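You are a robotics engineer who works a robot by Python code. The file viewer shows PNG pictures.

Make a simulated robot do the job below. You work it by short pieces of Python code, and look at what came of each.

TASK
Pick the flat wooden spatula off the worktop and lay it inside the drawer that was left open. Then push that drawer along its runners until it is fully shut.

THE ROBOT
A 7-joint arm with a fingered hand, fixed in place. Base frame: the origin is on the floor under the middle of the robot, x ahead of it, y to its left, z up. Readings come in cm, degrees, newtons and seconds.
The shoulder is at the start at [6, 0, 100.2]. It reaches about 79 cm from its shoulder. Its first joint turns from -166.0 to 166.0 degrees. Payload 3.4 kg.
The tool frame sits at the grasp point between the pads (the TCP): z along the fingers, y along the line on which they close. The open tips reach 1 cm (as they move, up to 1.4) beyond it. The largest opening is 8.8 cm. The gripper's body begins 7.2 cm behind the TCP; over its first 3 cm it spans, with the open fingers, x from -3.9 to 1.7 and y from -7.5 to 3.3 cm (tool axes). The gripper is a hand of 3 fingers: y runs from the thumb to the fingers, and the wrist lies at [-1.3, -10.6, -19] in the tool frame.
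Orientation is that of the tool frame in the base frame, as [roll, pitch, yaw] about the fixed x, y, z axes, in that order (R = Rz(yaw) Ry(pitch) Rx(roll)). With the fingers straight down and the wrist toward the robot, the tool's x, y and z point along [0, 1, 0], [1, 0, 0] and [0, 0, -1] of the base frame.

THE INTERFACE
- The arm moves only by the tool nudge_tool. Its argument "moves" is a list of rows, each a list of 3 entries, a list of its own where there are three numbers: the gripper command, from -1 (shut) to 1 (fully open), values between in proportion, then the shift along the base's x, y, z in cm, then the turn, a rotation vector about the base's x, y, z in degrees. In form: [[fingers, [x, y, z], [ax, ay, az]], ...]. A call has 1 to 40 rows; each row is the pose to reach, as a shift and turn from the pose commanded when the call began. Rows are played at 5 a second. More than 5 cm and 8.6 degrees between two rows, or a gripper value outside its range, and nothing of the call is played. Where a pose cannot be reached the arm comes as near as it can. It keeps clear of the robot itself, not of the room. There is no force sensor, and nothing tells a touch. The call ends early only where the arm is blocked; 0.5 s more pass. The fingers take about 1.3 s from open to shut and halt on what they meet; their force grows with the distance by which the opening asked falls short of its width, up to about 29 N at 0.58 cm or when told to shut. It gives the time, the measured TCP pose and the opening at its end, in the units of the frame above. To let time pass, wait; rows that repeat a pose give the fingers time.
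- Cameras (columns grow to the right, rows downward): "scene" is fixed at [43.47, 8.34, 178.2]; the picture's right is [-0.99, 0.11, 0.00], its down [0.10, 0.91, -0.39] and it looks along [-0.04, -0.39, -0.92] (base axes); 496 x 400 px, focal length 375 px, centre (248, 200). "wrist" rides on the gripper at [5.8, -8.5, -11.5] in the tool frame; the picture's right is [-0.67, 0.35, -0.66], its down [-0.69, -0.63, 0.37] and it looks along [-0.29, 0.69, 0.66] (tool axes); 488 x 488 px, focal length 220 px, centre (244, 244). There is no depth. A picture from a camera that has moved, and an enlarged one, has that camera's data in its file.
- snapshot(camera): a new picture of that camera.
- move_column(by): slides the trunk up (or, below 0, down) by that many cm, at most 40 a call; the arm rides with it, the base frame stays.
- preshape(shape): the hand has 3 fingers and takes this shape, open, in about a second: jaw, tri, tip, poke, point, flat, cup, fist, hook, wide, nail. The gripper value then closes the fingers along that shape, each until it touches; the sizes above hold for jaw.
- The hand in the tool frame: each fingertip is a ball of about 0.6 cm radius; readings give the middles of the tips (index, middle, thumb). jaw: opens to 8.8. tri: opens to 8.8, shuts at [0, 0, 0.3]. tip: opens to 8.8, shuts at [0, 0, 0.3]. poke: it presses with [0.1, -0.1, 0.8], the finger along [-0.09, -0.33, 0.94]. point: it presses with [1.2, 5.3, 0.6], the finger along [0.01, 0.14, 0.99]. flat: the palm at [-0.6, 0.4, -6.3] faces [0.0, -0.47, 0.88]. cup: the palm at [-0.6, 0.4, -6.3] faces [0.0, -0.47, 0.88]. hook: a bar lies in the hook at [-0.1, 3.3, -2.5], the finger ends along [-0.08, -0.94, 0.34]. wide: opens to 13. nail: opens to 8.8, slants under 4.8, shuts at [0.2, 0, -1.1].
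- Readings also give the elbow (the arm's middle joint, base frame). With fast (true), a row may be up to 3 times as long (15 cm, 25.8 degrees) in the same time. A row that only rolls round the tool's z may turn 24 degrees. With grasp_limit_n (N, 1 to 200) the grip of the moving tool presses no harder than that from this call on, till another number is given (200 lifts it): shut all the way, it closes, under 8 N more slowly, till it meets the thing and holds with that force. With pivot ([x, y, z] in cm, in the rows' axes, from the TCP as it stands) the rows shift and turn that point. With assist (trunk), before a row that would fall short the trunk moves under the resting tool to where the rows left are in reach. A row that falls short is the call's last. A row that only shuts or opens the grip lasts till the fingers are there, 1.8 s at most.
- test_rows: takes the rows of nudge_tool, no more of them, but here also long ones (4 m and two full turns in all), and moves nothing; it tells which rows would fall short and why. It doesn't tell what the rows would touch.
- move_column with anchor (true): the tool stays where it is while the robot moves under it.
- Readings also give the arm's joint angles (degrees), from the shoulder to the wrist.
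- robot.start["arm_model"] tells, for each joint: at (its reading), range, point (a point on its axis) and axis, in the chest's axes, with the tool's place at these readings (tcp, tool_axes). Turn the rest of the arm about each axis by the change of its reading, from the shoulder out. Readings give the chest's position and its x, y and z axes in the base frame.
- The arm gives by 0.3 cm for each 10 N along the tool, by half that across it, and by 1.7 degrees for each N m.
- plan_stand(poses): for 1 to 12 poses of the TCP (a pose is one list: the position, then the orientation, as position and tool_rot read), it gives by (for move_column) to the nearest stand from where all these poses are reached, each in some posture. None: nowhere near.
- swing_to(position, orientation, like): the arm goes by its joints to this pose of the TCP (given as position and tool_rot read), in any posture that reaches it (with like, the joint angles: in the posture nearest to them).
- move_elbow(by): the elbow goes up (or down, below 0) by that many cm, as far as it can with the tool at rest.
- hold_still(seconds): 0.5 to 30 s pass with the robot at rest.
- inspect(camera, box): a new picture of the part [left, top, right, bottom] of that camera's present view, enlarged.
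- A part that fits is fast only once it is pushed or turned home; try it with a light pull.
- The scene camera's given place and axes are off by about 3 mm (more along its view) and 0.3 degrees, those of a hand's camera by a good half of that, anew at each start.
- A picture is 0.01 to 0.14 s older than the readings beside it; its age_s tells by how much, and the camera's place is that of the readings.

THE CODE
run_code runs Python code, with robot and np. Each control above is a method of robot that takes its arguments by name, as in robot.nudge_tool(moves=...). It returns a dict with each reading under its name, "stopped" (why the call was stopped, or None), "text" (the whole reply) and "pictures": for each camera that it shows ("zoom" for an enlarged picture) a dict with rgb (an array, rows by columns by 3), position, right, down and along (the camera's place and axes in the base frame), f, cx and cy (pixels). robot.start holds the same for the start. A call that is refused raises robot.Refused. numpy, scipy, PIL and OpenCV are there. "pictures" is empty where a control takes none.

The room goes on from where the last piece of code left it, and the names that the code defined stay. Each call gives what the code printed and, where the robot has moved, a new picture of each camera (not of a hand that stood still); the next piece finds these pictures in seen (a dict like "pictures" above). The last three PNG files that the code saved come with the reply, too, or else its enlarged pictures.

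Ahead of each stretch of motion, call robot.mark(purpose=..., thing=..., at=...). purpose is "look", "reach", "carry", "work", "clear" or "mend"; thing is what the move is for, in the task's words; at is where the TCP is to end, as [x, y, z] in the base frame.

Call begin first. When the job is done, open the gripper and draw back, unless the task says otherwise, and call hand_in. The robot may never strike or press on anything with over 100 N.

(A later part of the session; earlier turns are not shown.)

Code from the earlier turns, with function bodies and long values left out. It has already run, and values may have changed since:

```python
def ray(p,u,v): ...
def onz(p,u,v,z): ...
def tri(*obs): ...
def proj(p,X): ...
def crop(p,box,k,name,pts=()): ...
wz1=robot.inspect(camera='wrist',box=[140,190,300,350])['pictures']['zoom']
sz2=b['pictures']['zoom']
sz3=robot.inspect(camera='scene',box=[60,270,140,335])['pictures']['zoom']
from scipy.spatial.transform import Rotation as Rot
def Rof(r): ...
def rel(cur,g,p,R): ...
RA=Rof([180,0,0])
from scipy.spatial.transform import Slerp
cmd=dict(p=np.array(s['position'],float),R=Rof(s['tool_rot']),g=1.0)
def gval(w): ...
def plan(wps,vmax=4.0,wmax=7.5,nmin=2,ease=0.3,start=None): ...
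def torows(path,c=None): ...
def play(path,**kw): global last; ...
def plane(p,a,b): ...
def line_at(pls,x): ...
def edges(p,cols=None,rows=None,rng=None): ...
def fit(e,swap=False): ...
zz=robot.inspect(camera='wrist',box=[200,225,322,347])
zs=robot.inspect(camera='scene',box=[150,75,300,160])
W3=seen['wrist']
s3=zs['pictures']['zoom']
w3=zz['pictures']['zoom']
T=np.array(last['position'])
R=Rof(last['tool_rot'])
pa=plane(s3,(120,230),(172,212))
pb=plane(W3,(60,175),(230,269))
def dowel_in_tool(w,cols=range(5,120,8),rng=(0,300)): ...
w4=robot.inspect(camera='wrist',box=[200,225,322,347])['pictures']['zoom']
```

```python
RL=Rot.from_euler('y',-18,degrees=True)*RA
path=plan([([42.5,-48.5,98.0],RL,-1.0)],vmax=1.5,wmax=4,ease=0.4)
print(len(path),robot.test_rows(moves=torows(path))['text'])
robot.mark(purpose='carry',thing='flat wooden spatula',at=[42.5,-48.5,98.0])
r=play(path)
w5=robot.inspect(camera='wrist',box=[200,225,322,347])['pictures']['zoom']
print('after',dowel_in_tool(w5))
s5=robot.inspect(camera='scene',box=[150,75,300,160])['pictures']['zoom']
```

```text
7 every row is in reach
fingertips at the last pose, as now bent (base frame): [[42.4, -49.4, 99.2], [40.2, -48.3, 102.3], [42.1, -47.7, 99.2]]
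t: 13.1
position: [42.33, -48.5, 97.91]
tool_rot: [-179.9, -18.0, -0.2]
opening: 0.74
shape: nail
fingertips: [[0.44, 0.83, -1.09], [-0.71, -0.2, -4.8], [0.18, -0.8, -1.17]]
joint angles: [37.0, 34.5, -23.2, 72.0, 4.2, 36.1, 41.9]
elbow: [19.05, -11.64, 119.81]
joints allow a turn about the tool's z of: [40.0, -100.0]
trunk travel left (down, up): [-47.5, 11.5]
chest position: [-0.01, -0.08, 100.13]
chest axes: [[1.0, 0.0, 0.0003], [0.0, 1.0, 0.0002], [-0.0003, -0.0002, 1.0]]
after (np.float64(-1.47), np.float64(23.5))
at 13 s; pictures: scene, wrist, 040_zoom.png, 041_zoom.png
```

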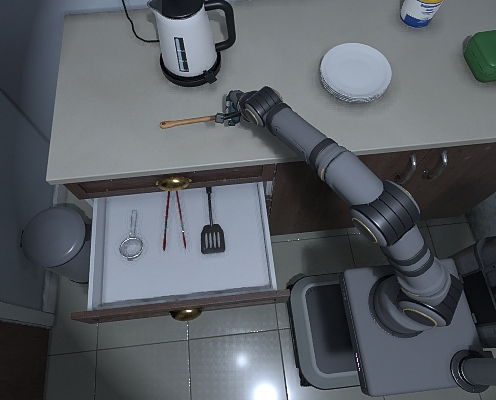

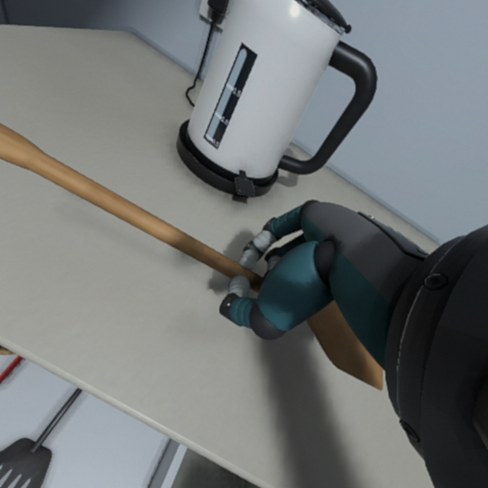

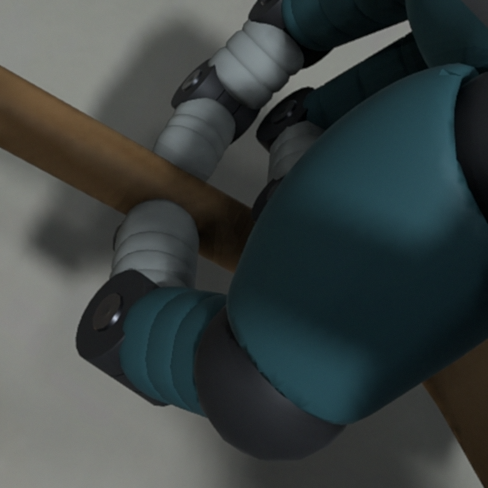

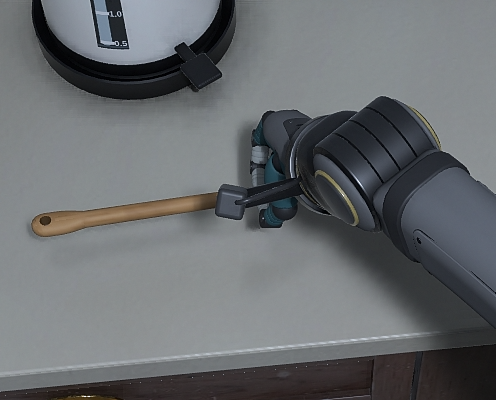

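```python
W5=seen['wrist']
RP=Rot.from_euler('x',12,degrees=True)*Rot.from_euler('y',-21,degrees=True)*RA
RM=Rot.from_euler('x',4,degrees=True)*Rot.from_euler('y',-20,degrees=True)*RA
path=plan([([48,-34,96.5],RM,-1.0),([55.5,-20.5,85],RP,-1.0),([58,-17.5,70],RP,-1.0)],vmax=3.2,ease=0.35)
t=robot.test_rows(moves=torows(path+[(np.array([58,-17.5,62.]),RP,-1.0)]))
print(len(path),t['text']); print(np.round([p for p,_,_ in path],1))
if 'every row is in reach' in t['text']:
    robot.mark(purpose='carry',thing='flat wooden spatula',at=[58,-17.5,70])
    r=play(path)
    w6=robot.inspect(camera='wrist',box=[200,225,322,347])['pictures']['zoom']
    print('after',dowel_in_tool(w6))
    s6=robot.inspect(camera='scene',box=[90,200,290,340])['pictures']['zoom']
```

```text
22 every row is in reach
fingertips at the last pose, as now bent (base frame): [[57.8, -18.6, 62.9], [55.4, -18.2, 66.2], [57.6, -17.0, 63.2]]
[[ 42.7 -47.8  98. ]
 [ 43.1 -46.7  98. ]
 [ 43.6 -45.3  97.9]
 [ 44.2 -43.5  97.8]
 [ 45.  -41.3  97.6]
 [ 45.9 -38.9  97.3]
 [ 47.  -36.2  96.9]
 [ 48.2 -33.7  96.4]
 [ 49.4 -31.1  95.5]
 [ 50.7 -28.5  94.1]
 [ 52.1 -26.1  92.2]
 [ 53.4 -23.8  90. ]
 [ 54.5 -22.   87.7]
 [ 55.4 -20.7  85.4]
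 [ 56.1 -19.8  83. ]
 [ 56.7 -18.9  80.3]
 [ 57.2 -18.3  77.8]
 [ 57.5 -17.9  75.5]
 [ 57.7 -17.7  73.5]
 [ 57.9 -17.6  71.9]
 [ 58.  -17.5  70.7]
 [ 58.  -17.5  70. ]]
t: 18.1
position: [57.97, -17.67, 69.88]
tool_rot: [-167.2, -20.2, -4.5]
opening: 0.74
shape: nail
fingertips: [[0.26, 0.85, -1.13], [-0.71, -0.2, -4.8], [0.36, -0.8, -1.19]]
joint angles: [-6.6, 61.2, -27.6, 85.7, -2.1, 16.4, 97.6]
elbow: [30.34, 1.14, 110.11]
joints allow a turn about the tool's z of: [70.0, -170.0]
trunk travel left (down, up): [-47.5, 11.5]
chest position: [0.12, 0.02, 100.07]
chest axes: [[1.0, 0.0, -0.0001], [0.0, 1.0, -0.0004], [0.0001, 0.0004, 1.0]]
after (np.float64(-1.37), np.float64(11.8))
at 18 s; pictures: scene, wrist, 045_zoom.png, 046_zoom.png
```

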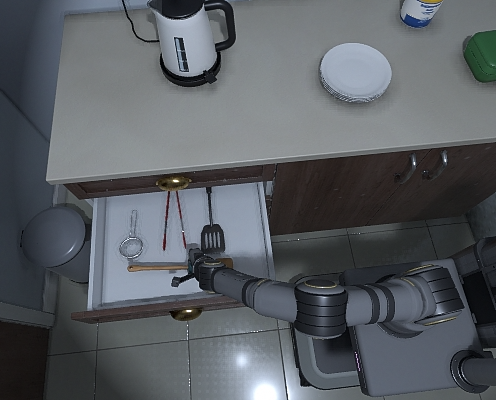

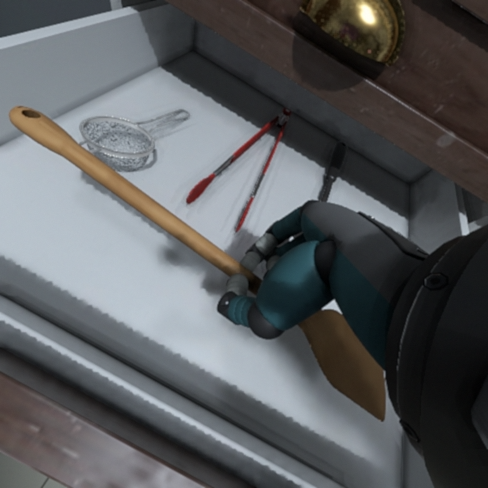

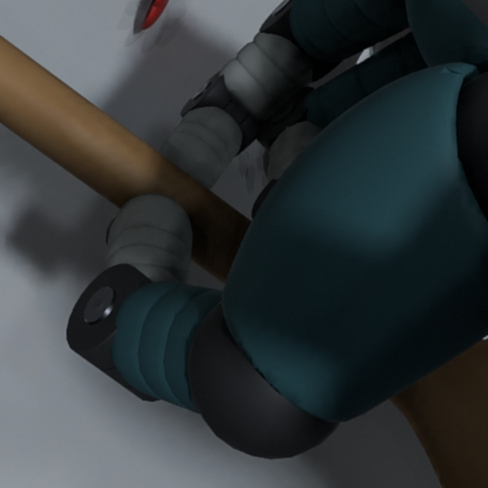

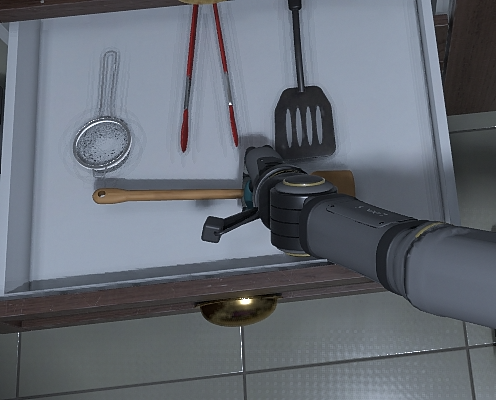

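```python
W6=seen['wrist'];S6=seen['scene']
T=np.array(last['position']);R=Rof(last['tool_rot'])
G=T+R.apply([0.3,0.03,-1.4]); print('grasp',G.round(2))
H,e=tri((s6,102,194),(W6,32,113)); print('hole',H,e,np.linalg.norm(H-G))
print('blade corner',tri((s6,352,171),(W6,383,420)))
print('tong L',tri((s6,183,152),(W6,188,203)),tri((wz1,189,355),(W6,188,203)),'tong R',tri((s6,237,146),(W6,237,231)))
print('strainer handle end',tri((s6,111,51),(W6,189,113)))
print('floor back-left corner',tri((W6,193,50),(W6,193,50)) if 0 else onz(W6,193,50,62.3).round(1), 'back right',onz(W6,412,186,62.3).round(1))
w6a=robot.inspect(camera='wrist',box=[0,260,228,488])['pictures']['zoom']
w6b=robot.inspect(camera='wrist',box=[244,0,488,244])['pictures']['zoom']
w6c=robot.inspect(camera='wrist',box=[0,0,244,244])['pictures']['zoom']
print(W6['position'])
```

```text
grasp [ 57.76 -17.99  71.26]
hole [ 73.81 -19.36  72.6 ] [0.22, 0.22] 16.167398745345455
blade corner (array([ 45.33, -17.02,  70.47]), [2.22, 2.22])
tong L (array([ 66.3 , -25.94,  63.25]), [0.13, 0.13]) (array([ 65.76, -25.06,  64.74]), [0.09, 0.09]) tong R (array([ 59.69, -25.95,  63.4 ]), [0.13, 0.13])
strainer handle end (array([ 75.95, -41.52,  61.62]), [0.19, 0.19])
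floor back-left corner [ 84.7 -56.9  62.3] back right [ 35.3 -57.   62.3]
[ 59.23 -12.06  84.1 ]
at 18 s; pictures: 048_zoom.png, 049_zoom.png, 050_zoom.png
```

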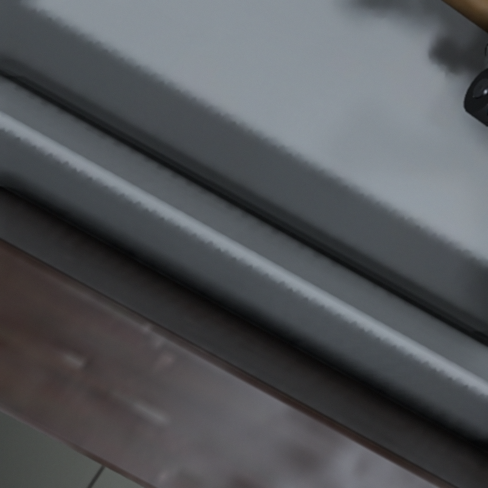

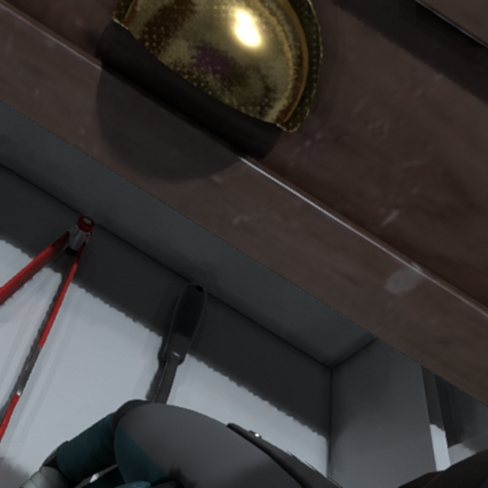

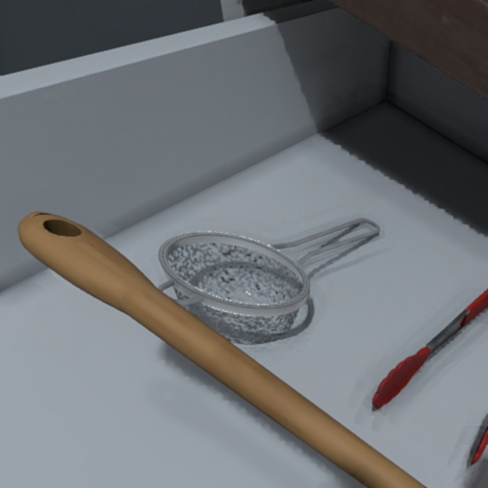

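```python
def line_aty(pls,y):
    A=np.array([n[[0,2]] for n,d in pls]);b=np.array([d-n[1]*y for n,d in pls])
    sol=np.linalg.lstsq(A,b,rcond=None)[0];return sol.round(2),(A@sol-b).round(2)
s6a=robot.inspect(camera='scene',box=[70,180,170,260])['pictures']['zoom']
s6b=robot.inspect(camera='scene',box=[200,155,300,235])['pictures']['zoom']
print('left floor edge',line_aty([plane(s6,(40,20),(29,280)),plane(w6c,(0,289),(320,132))],-35))
print('left top edge',line_aty([plane(s6,(18,25),(4,292)),plane(w6c,(0,99),(272,25))],-35))
o,d=ray(W6,383,420); 
ax=(H-np.array([0,0,0.7])-G); ax/=np.linalg.norm(ax)
E=G-ax*12.7
print('axis',ax.round(3),'blade end centre',E.round(2),'corner +y',(o+d*((E-o)@ax)/(d@ax)).round(2))
print('front top inner',line_at([plane(w6a,(0,238),(450,487)),plane(sz3,(155,254),(496,216))],62),'outer',line_at([plane(w6a,(0,408),(152,487)),plane(sz3,(153,294),(496,256))],62))
print('upper front bottom edge', line_at([plane(w6b,(0,100),(487,400)),plane(sz2,(50,98),(400,65))],55))
print('upper rail top edge',line_at([plane(w6b,(0,3),(487,320)),plane(sz2,(60,88),(400,56))],55))
```

```text
left floor edge (array([85.83, 61.47]), array([-0.,  0.]))
left top edge (array([85.94, 68.83]), array([ 0., -0.]))
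axis [ 0.996 -0.085  0.04 ] blade end centre [ 45.11 -16.92  70.75] corner +y [ 45.32 -14.91  69.79]
front top inner (array([-8.74, 70.96]), array([-0., -0.])) outer (array([-6.95, 71.13]), array([ 0., -0.]))
upper front bottom edge (array([-42.04,  72.57]), array([-0., -0.]))
upper rail top edge (array([-41.95,  75.94]), array([-0.,  0.]))
at 18 s; pictures: 051_zoom.png, 052_zoom.png
```

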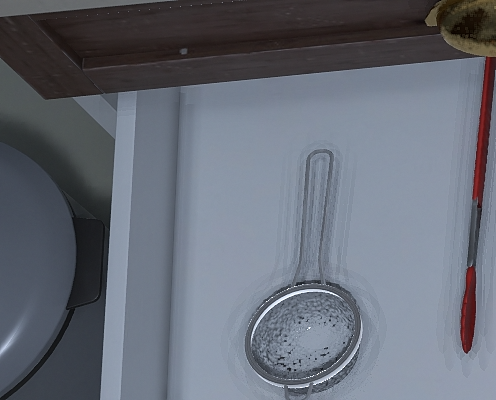

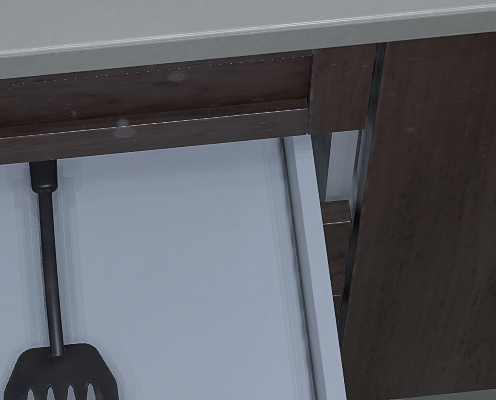

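```python
RQ=Rot.from_euler('z',4.5,degrees=True)*Rot.from_euler('y',1.8,degrees=True)*RP
tgt=np.array([58,-16.9,61.8])
path=plan([([58,-17.0,65],RQ,-1.0),(tgt,RQ,-1.0)],vmax=1.5,wmax=3,ease=0.4)
robot.mark(purpose='carry',thing='flat wooden spatula',at=list(tgt))
r=play(path)
w7=robot.inspect(camera='wrist',box=[170,200,400,430])['pictures']['zoom']
s7=robot.inspect(camera='scene',box=[100,220,260,330])['pictures']['zoom']
```

```text
t: 20.2
position: [57.72, -16.79, 61.69]
tool_rot: [-167.7, -18.6, 0.1]
opening: 0.74
shape: nail
fingertips: [[0.26, 0.85, -1.13], [-0.71, -0.2, -4.8], [0.33, -0.72, -1.23]]
joint angles: [-4.8, 75.2, -25.8, 76.6, -1.3, 12.0, 96.9]
elbow: [32.04, 0.67, 103.92]
joints allow a turn about the tool's z of: [50.0, -140.0]
trunk travel left (down, up): [-47.5, 11.5]
chest position: [0.12, 0.02, 100.07]
chest axes: [[1.0, 0.0, -0.0001], [0.0, 1.0, -0.0004], [0.0001, 0.0004, 1.0]]
at 20 s; pictures: scene, wrist, 054_zoom.png, 055_zoom.png
```

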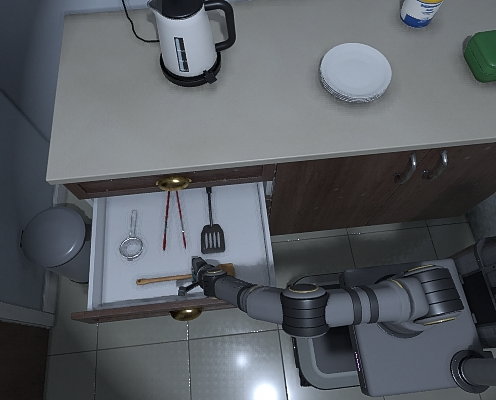

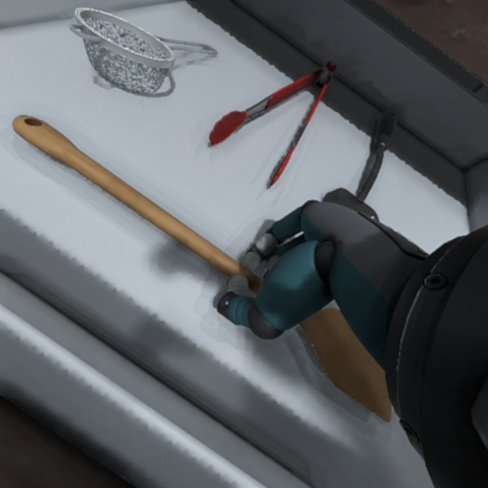

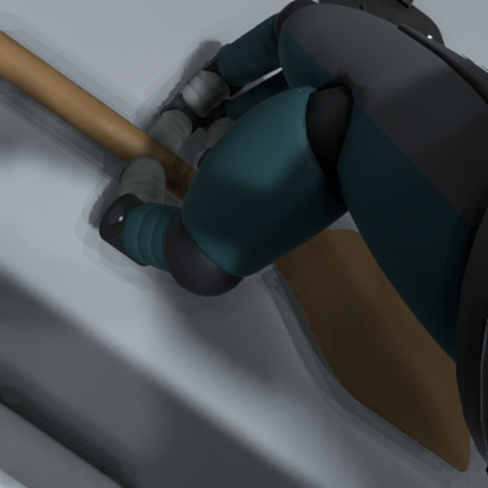

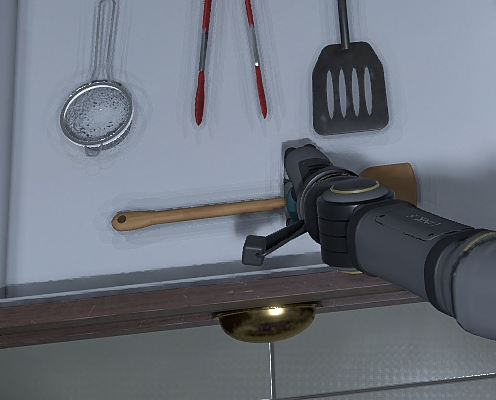

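```python
W7=seen['wrist'];S7=seen['scene']
print('hole',tri((s7,121,219),(W7,34,121)))
for yaw in (0,10,20):
  for x in (50,):
    RU=Rot.from_euler('z',yaw,degrees=True)*Rot.from_euler('x',-30,degrees=True)*RA
    pts=[(np.array([57.5,-16.9,74.]),RQ,0),(np.array([x+2,-3,80.]),RU,0),(np.array([x,0,67.]),RU,0),(np.array([x,-20,67.]),RU,0),(np.array([x,-42.5,67.]),RU,0)]
    print(yaw,x,robot.test_rows(moves=torows(pts))['text'])
```

```text
hole (array([ 74.07, -17.32,  63.27]), [0.2, 0.2])
0 50 every row is in reach
fingertips at the last pose, as now bent (base frame): [[50.1, -42.7, 68.3], [49.1, -39.9, 71.0], [50.1, -41.2, 67.5]]
10 50 every row is in reach
fingertips at the last pose, as now bent (base frame): [[50.2, -42.7, 68.3], [48.7, -40.0, 71.0], [49.9, -41.2, 67.5]]
20 50 every row is in reach
fingertips at the last pose, as now bent (base frame): [[50.2, -42.6, 68.3], [48.3, -40.3, 71.0], [49.7, -41.2, 67.5]]
at 20 s; pictures: scene, wrist
```

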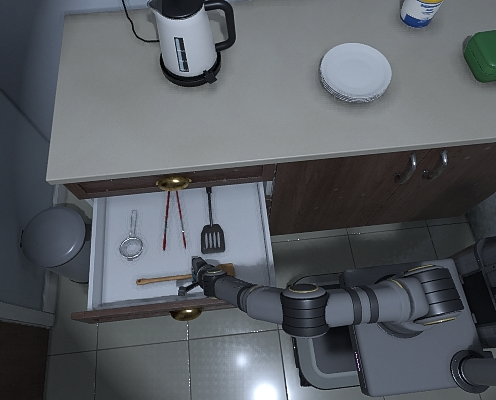

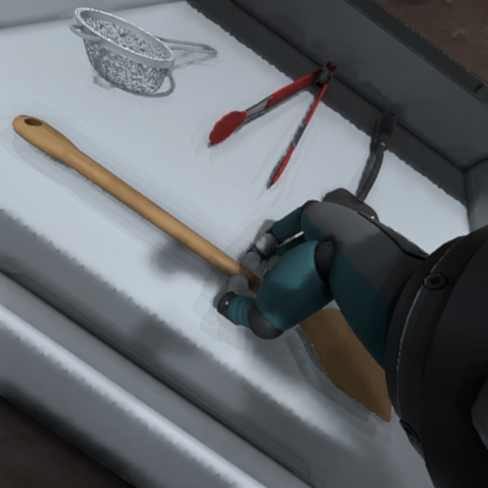

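```python
robot.mark(purpose='clear',thing='flat wooden spatula',at=[58,-16.9,61.8])
r=play([(cmd['p'],RQ,gval(3.2))])
w8=robot.inspect(camera='wrist',box=[170,200,400,430])['pictures']['zoom']
```

```text
t: 21.9
position: [57.74, -16.75, 61.74]
tool_rot: [-167.7, -18.6, 0.2]
opening: 3.07
shape: nail
fingertips: [[0.08, 2.15, -1.11], [-0.65, -0.33, -4.11], [0.09, -2.27, -1.08]]
joint angles: [-5.0, 75.2, -25.9, 76.6, -1.3, 11.9, 97.0]
elbow: [31.48, 0.73, 103.97]
joints allow a turn about the tool's z of: [50.0, -140.0]
trunk travel left (down, up): [-47.5, 11.5]
chest position: [0.1, 0.03, 100.08]
chest axes: [[1.0, 0.0, 0.0001], [0.0, 1.0, -0.0005], [-0.0001, 0.0005, 1.0]]
at 22 s; pictures: scene, wrist, 062_zoom.png
```

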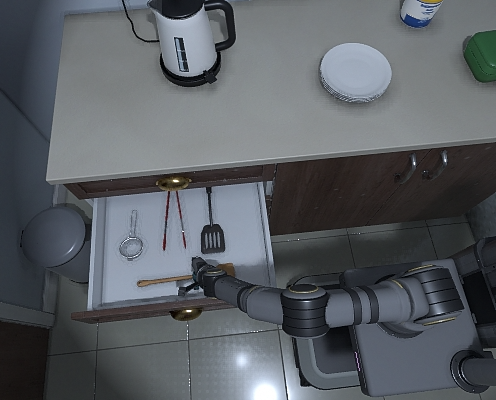

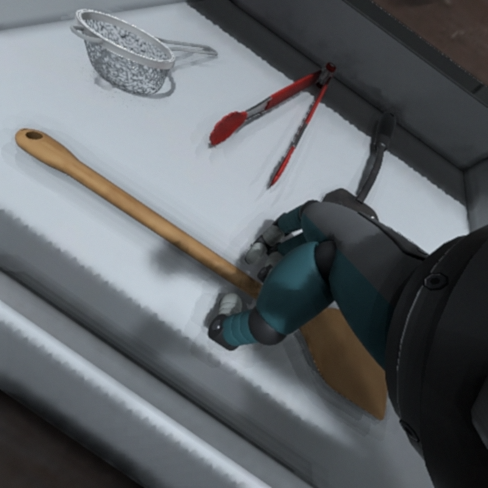

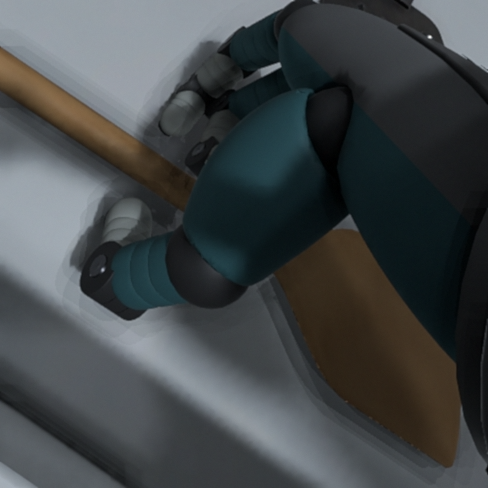

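```python
RU=Rot.from_euler('x',-30,degrees=True)*RA
Rh=Slerp([0,1],Rot.concatenate([RQ,RU]))
g=cmd['g']
path=plan([([57.8,-17.0,70],RQ,g),([56.3,-14,78],Rh(0.35),g),([53.3,-4,78.5],Rh(0.8),g),([51.5,1.5,73],RU,g),([51,2.5,67],RU,g)],vmax=3.2,wmax=7,ease=0.25)
t=robot.test_rows(moves=torows(path)); print(len(path),t['text']); print(np.round([p for p,_,_ in path],1))
if 'every row is in reach' in t['text']:
    robot.mark(purpose='reach',thing='open drawer',at=[51,2.5,67])
    r=play(path)
    if r['stopped'] is None:
        r=robot.preshape(shape='fist'); print(r['text']); last=r
```

```text
16 every row is in reach
fingertips at the last pose, as now bent (base frame): [[50.9, 1.2, 68.9], [50.1, 4.8, 70.2], [50.9, 5.0, 66.8]]
[[ 58.  -16.9  62.7]
 [ 58.  -17.   64.4]
 [ 57.9 -17.   66.8]
 [ 57.8 -17.   69.9]
 [ 57.5 -16.5  73.4]
 [ 56.8 -15.2  76.8]
 [ 56.1 -13.6  78.1]
 [ 55.3 -10.9  78.3]
 [ 54.3  -7.4  78.4]
 [ 53.4  -4.3  78.5]
 [ 52.6  -1.6  77.4]
 [ 51.8   0.6  74.8]
 [ 51.4   1.8  72. ]
 [ 51.1   2.3  69.7]
 [ 51.    2.5  68. ]
 [ 51.    2.5  67. ]]
t: 25.7
position: [51.01, 2.52, 66.8]
tool_rot: [149.9, -0.1, 0.2]
opening: 3.21
shape: nail
fingertips: [[0.13, 2.21, -1.15], [-0.65, -0.33, -4.11], [0.09, -2.27, -1.07]]
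joint angles: [-47.3, 91.5, -39.7, 57.1, -13.2, 76.2, 129.4]
elbow: [25.4, 17.71, 97.0]
joints allow a turn about the tool's z of: [30.0, -240.0]
trunk travel left (down, up): [-47.5, 11.5]
chest position: [0.01, 0.06, 100.26]
chest axes: [[1.0, 0.0, 0.0], [0.0, 1.0, -0.0011], [0.0, 0.0011, 1.0]]
t: 27.3
position: [51.0, 2.5, 66.82]
tool_rot: [149.9, -0.1, 0.2]
opening: 0.0
shape: fist
fingertips: [[0.46, -0.42, -4.78], [-0.81, -0.69, -4.3], [1.76, 1.84, -1.67]]
joint angles: [-47.3, 91.4, -39.7, 57.4, -13.2, 76.0, 129.4]
elbow: [24.99, 17.39, 97.13]
trunk travel left (down, up): [-47.5, 11.5]
chest position: [0.01, 0.06, 100.26]
chest axes: [[1.0, 0.0, 0.0], [0.0, 1.0, -0.001], [0.0, 0.001, 1.0]]
at 27 s; pictures: scene, wrist
```

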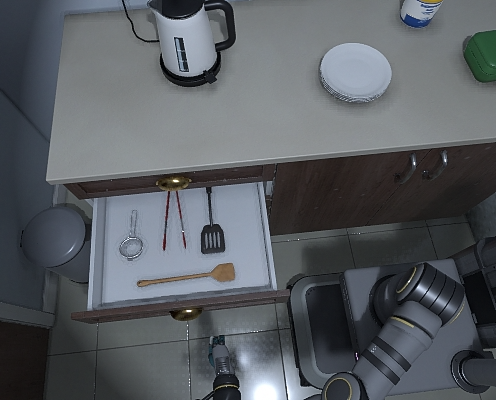

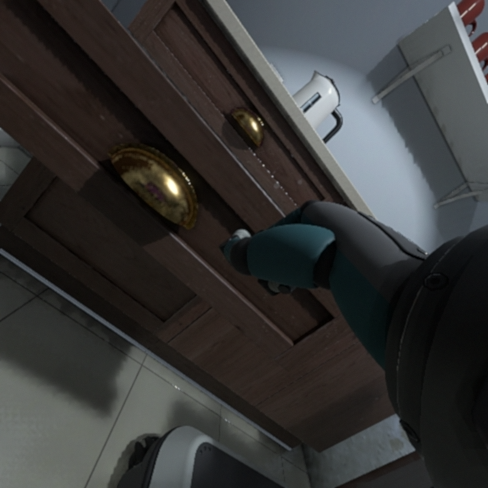

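```python
W9=seen['wrist'];S9=seen['scene']
s9=robot.inspect(camera='scene',box=[150,290,287,400])['pictures']['zoom']
w9=robot.inspect(camera='wrist',box=[90,90,350,350])['pictures']['zoom']
q=dict(w9);q['rgb']=(255*(np.array(w9['rgb'])/255)**0.55).astype('uint8')
crop(q,(0,0,488,488),2,'w9.png',[[x,-6.8,z] for x in (45,51,57,60) for z in (72,68.5,62,58.5)])
crop(s9,(0,0,496,398),2,'s9.png',[last['position']])
```

```text
at 27 s; pictures: w9.png, s9.png
```

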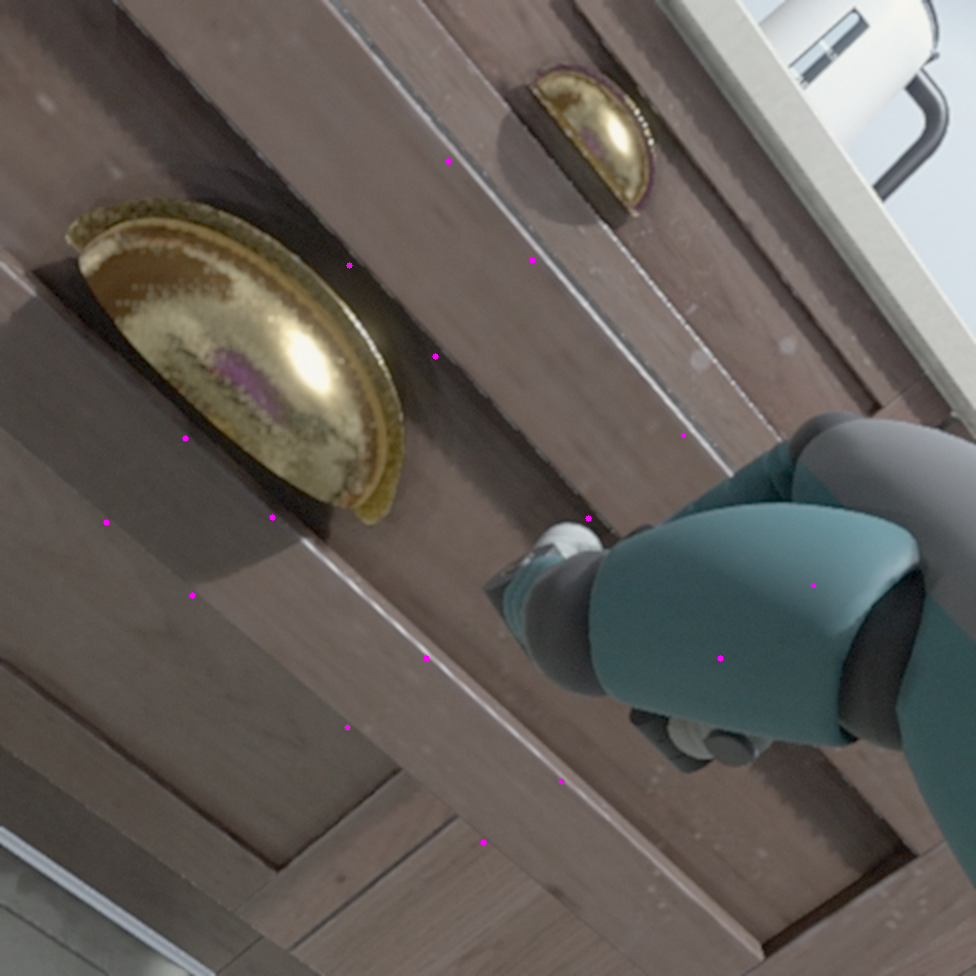

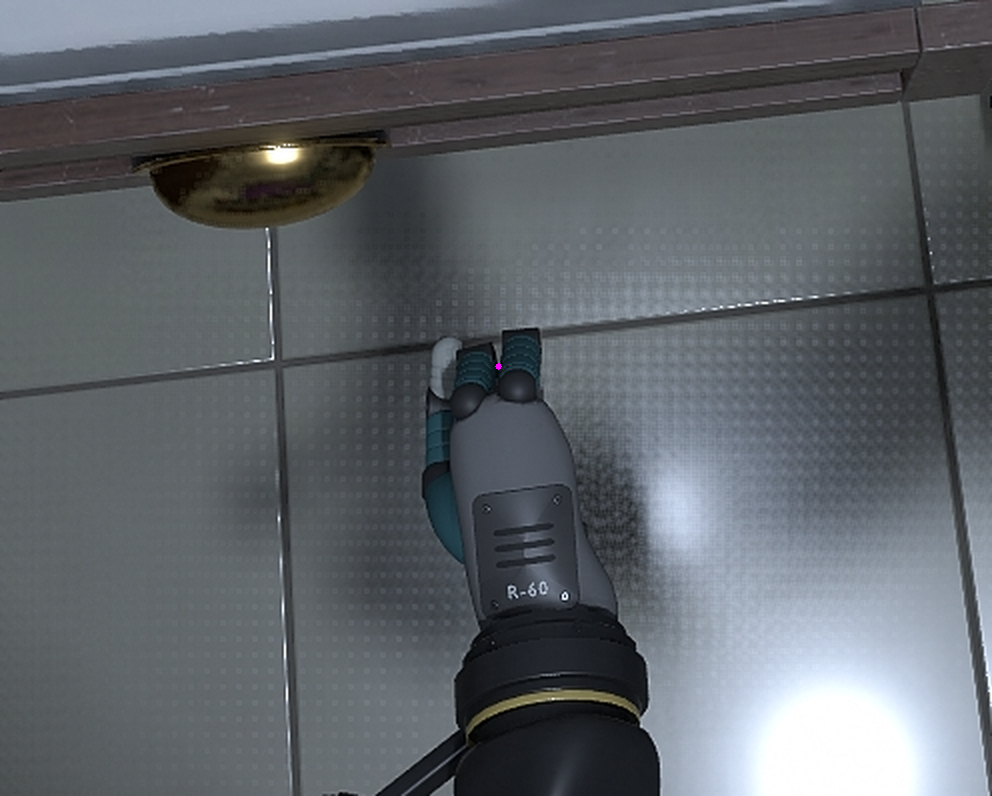

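```python
ys=[];y=2.5
steps=[0.7,1.4,1.7,1.5,1.2,1.0,1.0,1.2,1.6,2.0]+[2.2]*9+[1.9,1.6,1.3,1.0,0.7,0.4]
ys=2.5-np.cumsum(steps)*(41.0/np.sum(steps))
path=[(np.array([51,y,67+0.7*min(1,(2.5-y)/5)]),RU,-1.0) for y in ys]
t=robot.test_rows(moves=torows(path)); print(len(path),t['text'],ys.round(1))
if 'every row is in reach' in t['text']:
    robot.mark(purpose='work',thing='open drawer',at=[51,-38.5,67.7])
    r=play(path,grasp_limit_n=200)
    sA=robot.inspect(camera='scene',box=[60,160,160,240])['pictures']['zoom']
    sB=robot.inspect(camera='scene',box=[160,150,290,255])['pictures']['zoom']
```

```text
25 every row is in reach
fingertips at the last pose, as now bent (base frame): [[51.3, -35.8, 71.5], [50.0, -35.7, 71.0], [52.6, -39.2, 70.0]] [  1.8   0.3  -1.4  -2.9  -4.2  -5.2  -6.2  -7.4  -9.1 -11.1 -13.4 -15.6
 -17.9 -20.2 -22.4 -24.7 -26.9 -29.2 -31.4 -33.4 -35.  -36.3 -37.4 -38.1
 -38.5]
t: 33.0
position: [50.88, -38.37, 67.47]
tool_rot: [149.9, 0.0, 0.2]
opening: 8.06
shape: fist
fingertips: [[0.59, -0.5, -4.85], [-0.86, -0.63, -4.75], [1.58, 1.56, -1.68]]
joint angles: [-5.9, 97.0, -55.6, 62.0, -21.0, 32.2, 117.1]
elbow: [31.82, 0.05, 95.3]
joints allow a turn about the tool's z of: [30.0, -150.0]
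trunk travel left (down, up): [-47.5, 11.5]
chest position: [0.1, 0.15, 100.32]
chest axes: [[1.0, 0.0, 0.0], [0.0, 1.0, -0.0006], [0.0, 0.0006, 1.0]]
at 33 s; pictures: scene, wrist, 072_zoom.png, 073_zoom.png
```

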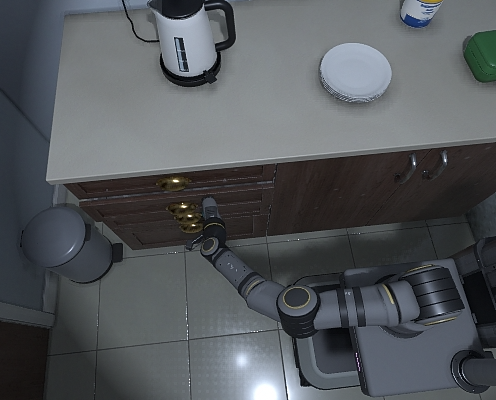

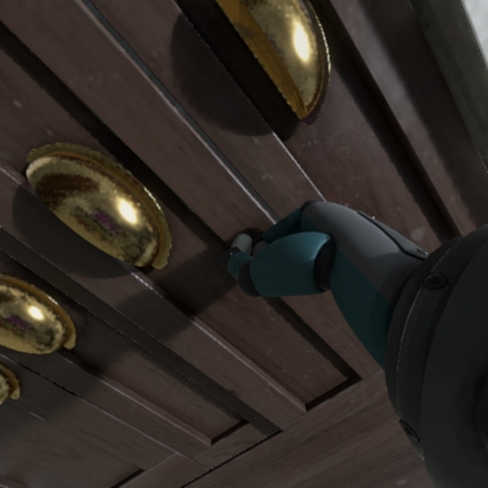

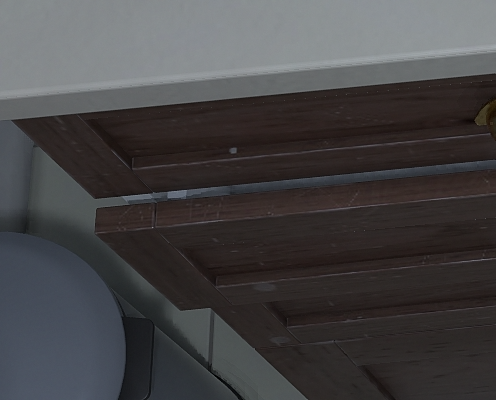

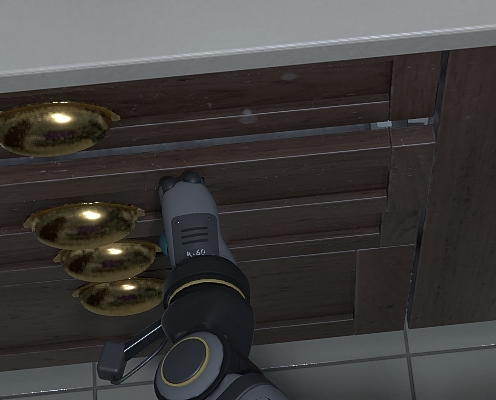

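```python
print('upper bottom edge',[onz(sA,u,v,72.6).round(2) for u,v in [(96,198),(496,160)]],[onz(sB,u,v,72.6).round(2) for u,v in [(388,121)]])
print('lower top outer',[onz(sA,u,v,72.3).round(2) for u,v in [(96,234),(496,193)]],[onz(sB,u,v,72.3).round(2) for u,v in [(390,148)]])
print('lower top inner',[onz(sA,u,v,72.3).round(2) for u,v in [(96,208),(496,169)]])
print('start outer',onz(sz3,68,303,72.3).round(2))
```

```text
upper bottom edge [array([ 89.93, -41.98,  72.6 ]), array([ 65.37, -41.93,  72.6 ])] [array([ 33.73, -42.03,  72.6 ])]
lower top outer [array([ 89.9 , -39.69,  72.3 ]), array([ 65.47, -39.82,  72.3 ])] [array([ 33.84, -39.73,  72.3 ])]
lower top inner [array([ 90.02, -41.45,  72.3 ]), array([ 65.44, -41.45,  72.3 ])]
start outer [89.99 -6.78 72.3 ]
at 33 s; pictures: none, as the robot has not moved
```

```python
robot.mark(purpose='work',thing='open drawer',at=[51,-41.05,67.7])
r=play([(np.array([51,y,67.7]),RU,-1.0) for y in (-38.9,-39.5,-40.1,-40.55,-40.85,-41.05)])
sC=robot.inspect(camera='scene',box=[60,160,160,240])['pictures']['zoom']
sD=robot.inspect(camera='scene',box=[215,160,295,225])['pictures']['zoom']
```

```text
t: 34.8
position: [51.02, -40.73, 67.54]
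tool_rot: [149.6, -0.1, 0.4]
opening: 8.06
shape: fist
fingertips: [[0.59, -0.5, -4.85], [-0.86, -0.63, -4.75], [1.54, 1.35, -1.67]]
joint angles: [-1.2, 98.1, -56.3, 57.2, -21.3, 32.1, 115.7]
elbow: [31.63, -2.51, 94.83]
joints allow a turn about the tool's z of: [20.0, -140.0]
trunk travel left (down, up): [-47.5, 11.5]
chest position: [-0.0, 0.09, 100.26]
chest axes: [[1.0, 0.0003, 0.0003], [-0.0003, 1.0, -0.0013], [-0.0003, 0.0013, 1.0]]
at 35 s; pictures: scene, wrist, 076_zoom.png, 077_zoom.png
```

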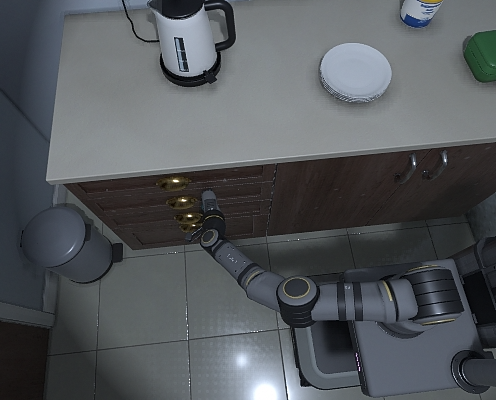

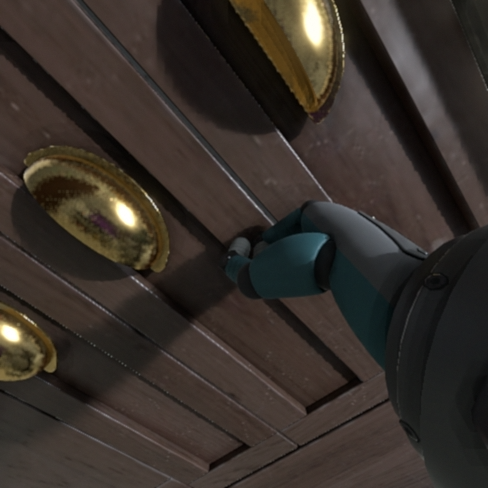

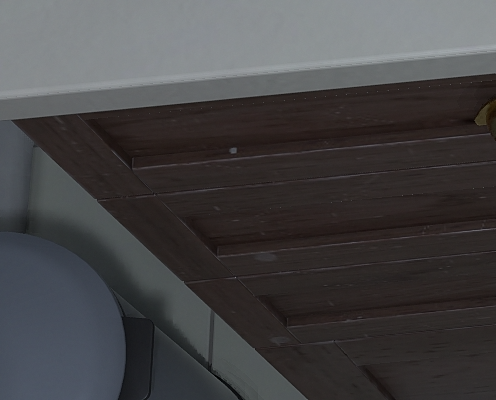

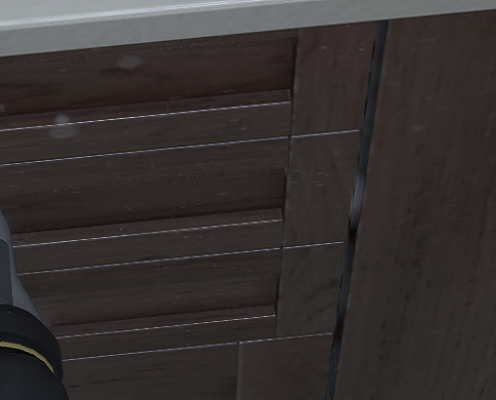

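```python
path=plan([([50.5,-33,68.5],RU,-1.0),([48,-20,76],RU,-1.0)],vmax=3.0,ease=0.35)
t=robot.test_rows(moves=torows(path)); print(len(path),t['text'])
robot.mark(purpose='clear',thing='drawer',at=[48,-20,76])
r=play(path)
r=robot.preshape(shape='jaw'); print(r['text'])
sE=robot.inspect(camera='scene',box=[60,160,160,240])['pictures']['zoom']
sF=robot.inspect(camera='scene',box=[140,0,496,287])['pictures']['zoom']
```

```text
11 every row is in reach
fingertips at the last pose, as now bent (base frame): [[48.3, -17.1, 79.9], [47.0, -17.1, 79.8], [49.4, -20.3, 77.9]]
t: 37.6
position: [47.68, -19.91, 75.95]
tool_rot: [150.0, -0.1, 0.2]
opening: 8.06
shape: fist
fingertips: [[0.45, -0.41, -4.74], [-0.86, -0.63, -4.75], [1.65, 1.53, -1.67]]
joint angles: [-41.9, 74.8, -53.9, 98.8, -21.6, 38.7, 121.2]
elbow: [26.66, 14.96, 105.09]
joints allow a turn about the tool's z of: [110.0, -340.0]
trunk travel left (down, up): [-47.5, 11.5]
chest position: [0.02, -0.01, 100.28]
chest axes: [[1.0, 0.0, 0.0], [0.0, 1.0, -0.0007], [0.0, 0.0007, 1.0]]
t: 38.5
position: [47.69, -19.89, 75.96]
tool_rot: [150.0, 0.0, 0.1]
opening: 8.11
shape: jaw
fingertips: [[0.51, 4.5, 0.45], [-0.98, 4.59, 0.44], [0.31, -4.48, 0.32]]
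joint angles: [-41.9, 74.8, -53.9, 98.8, -21.6, 38.8, 121.1]
elbow: [26.66, 14.96, 105.09]
trunk travel left (down, up): [-47.5, 11.5]
chest position: [0.02, -0.01, 100.29]
chest axes: [[1.0, 0.0, 0.0], [0.0, 1.0, -0.0007], [0.0, 0.0007, 1.0]]
at 39 s; pictures: scene, wrist, 082_zoom.png, 083_zoom.png
```

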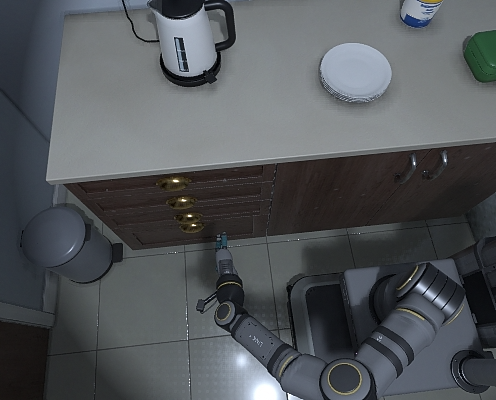

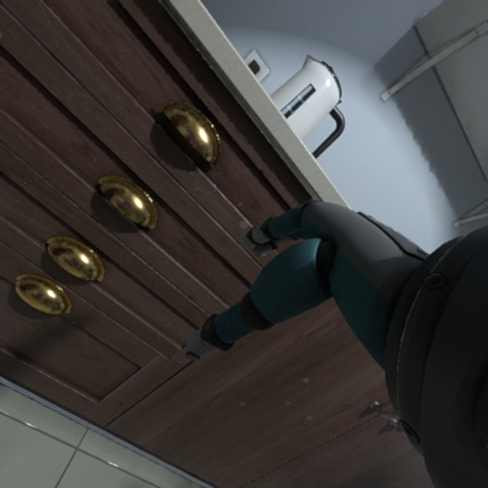

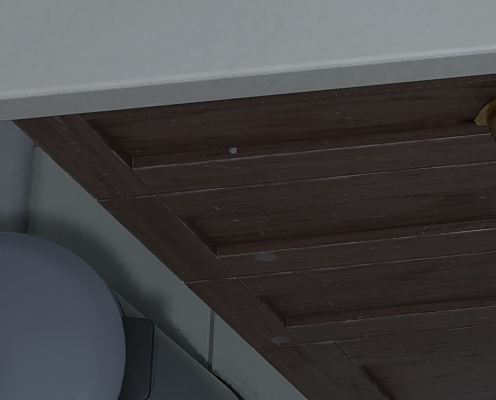

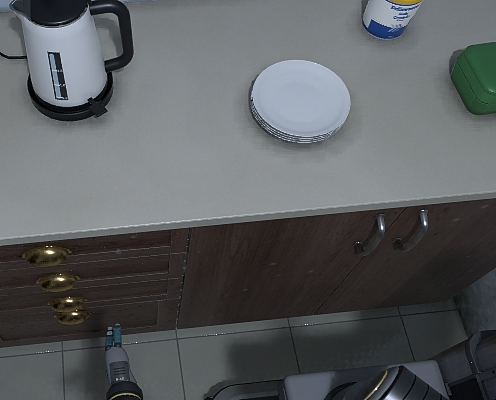

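Request:
hand_in()

```text
Handed in.
```

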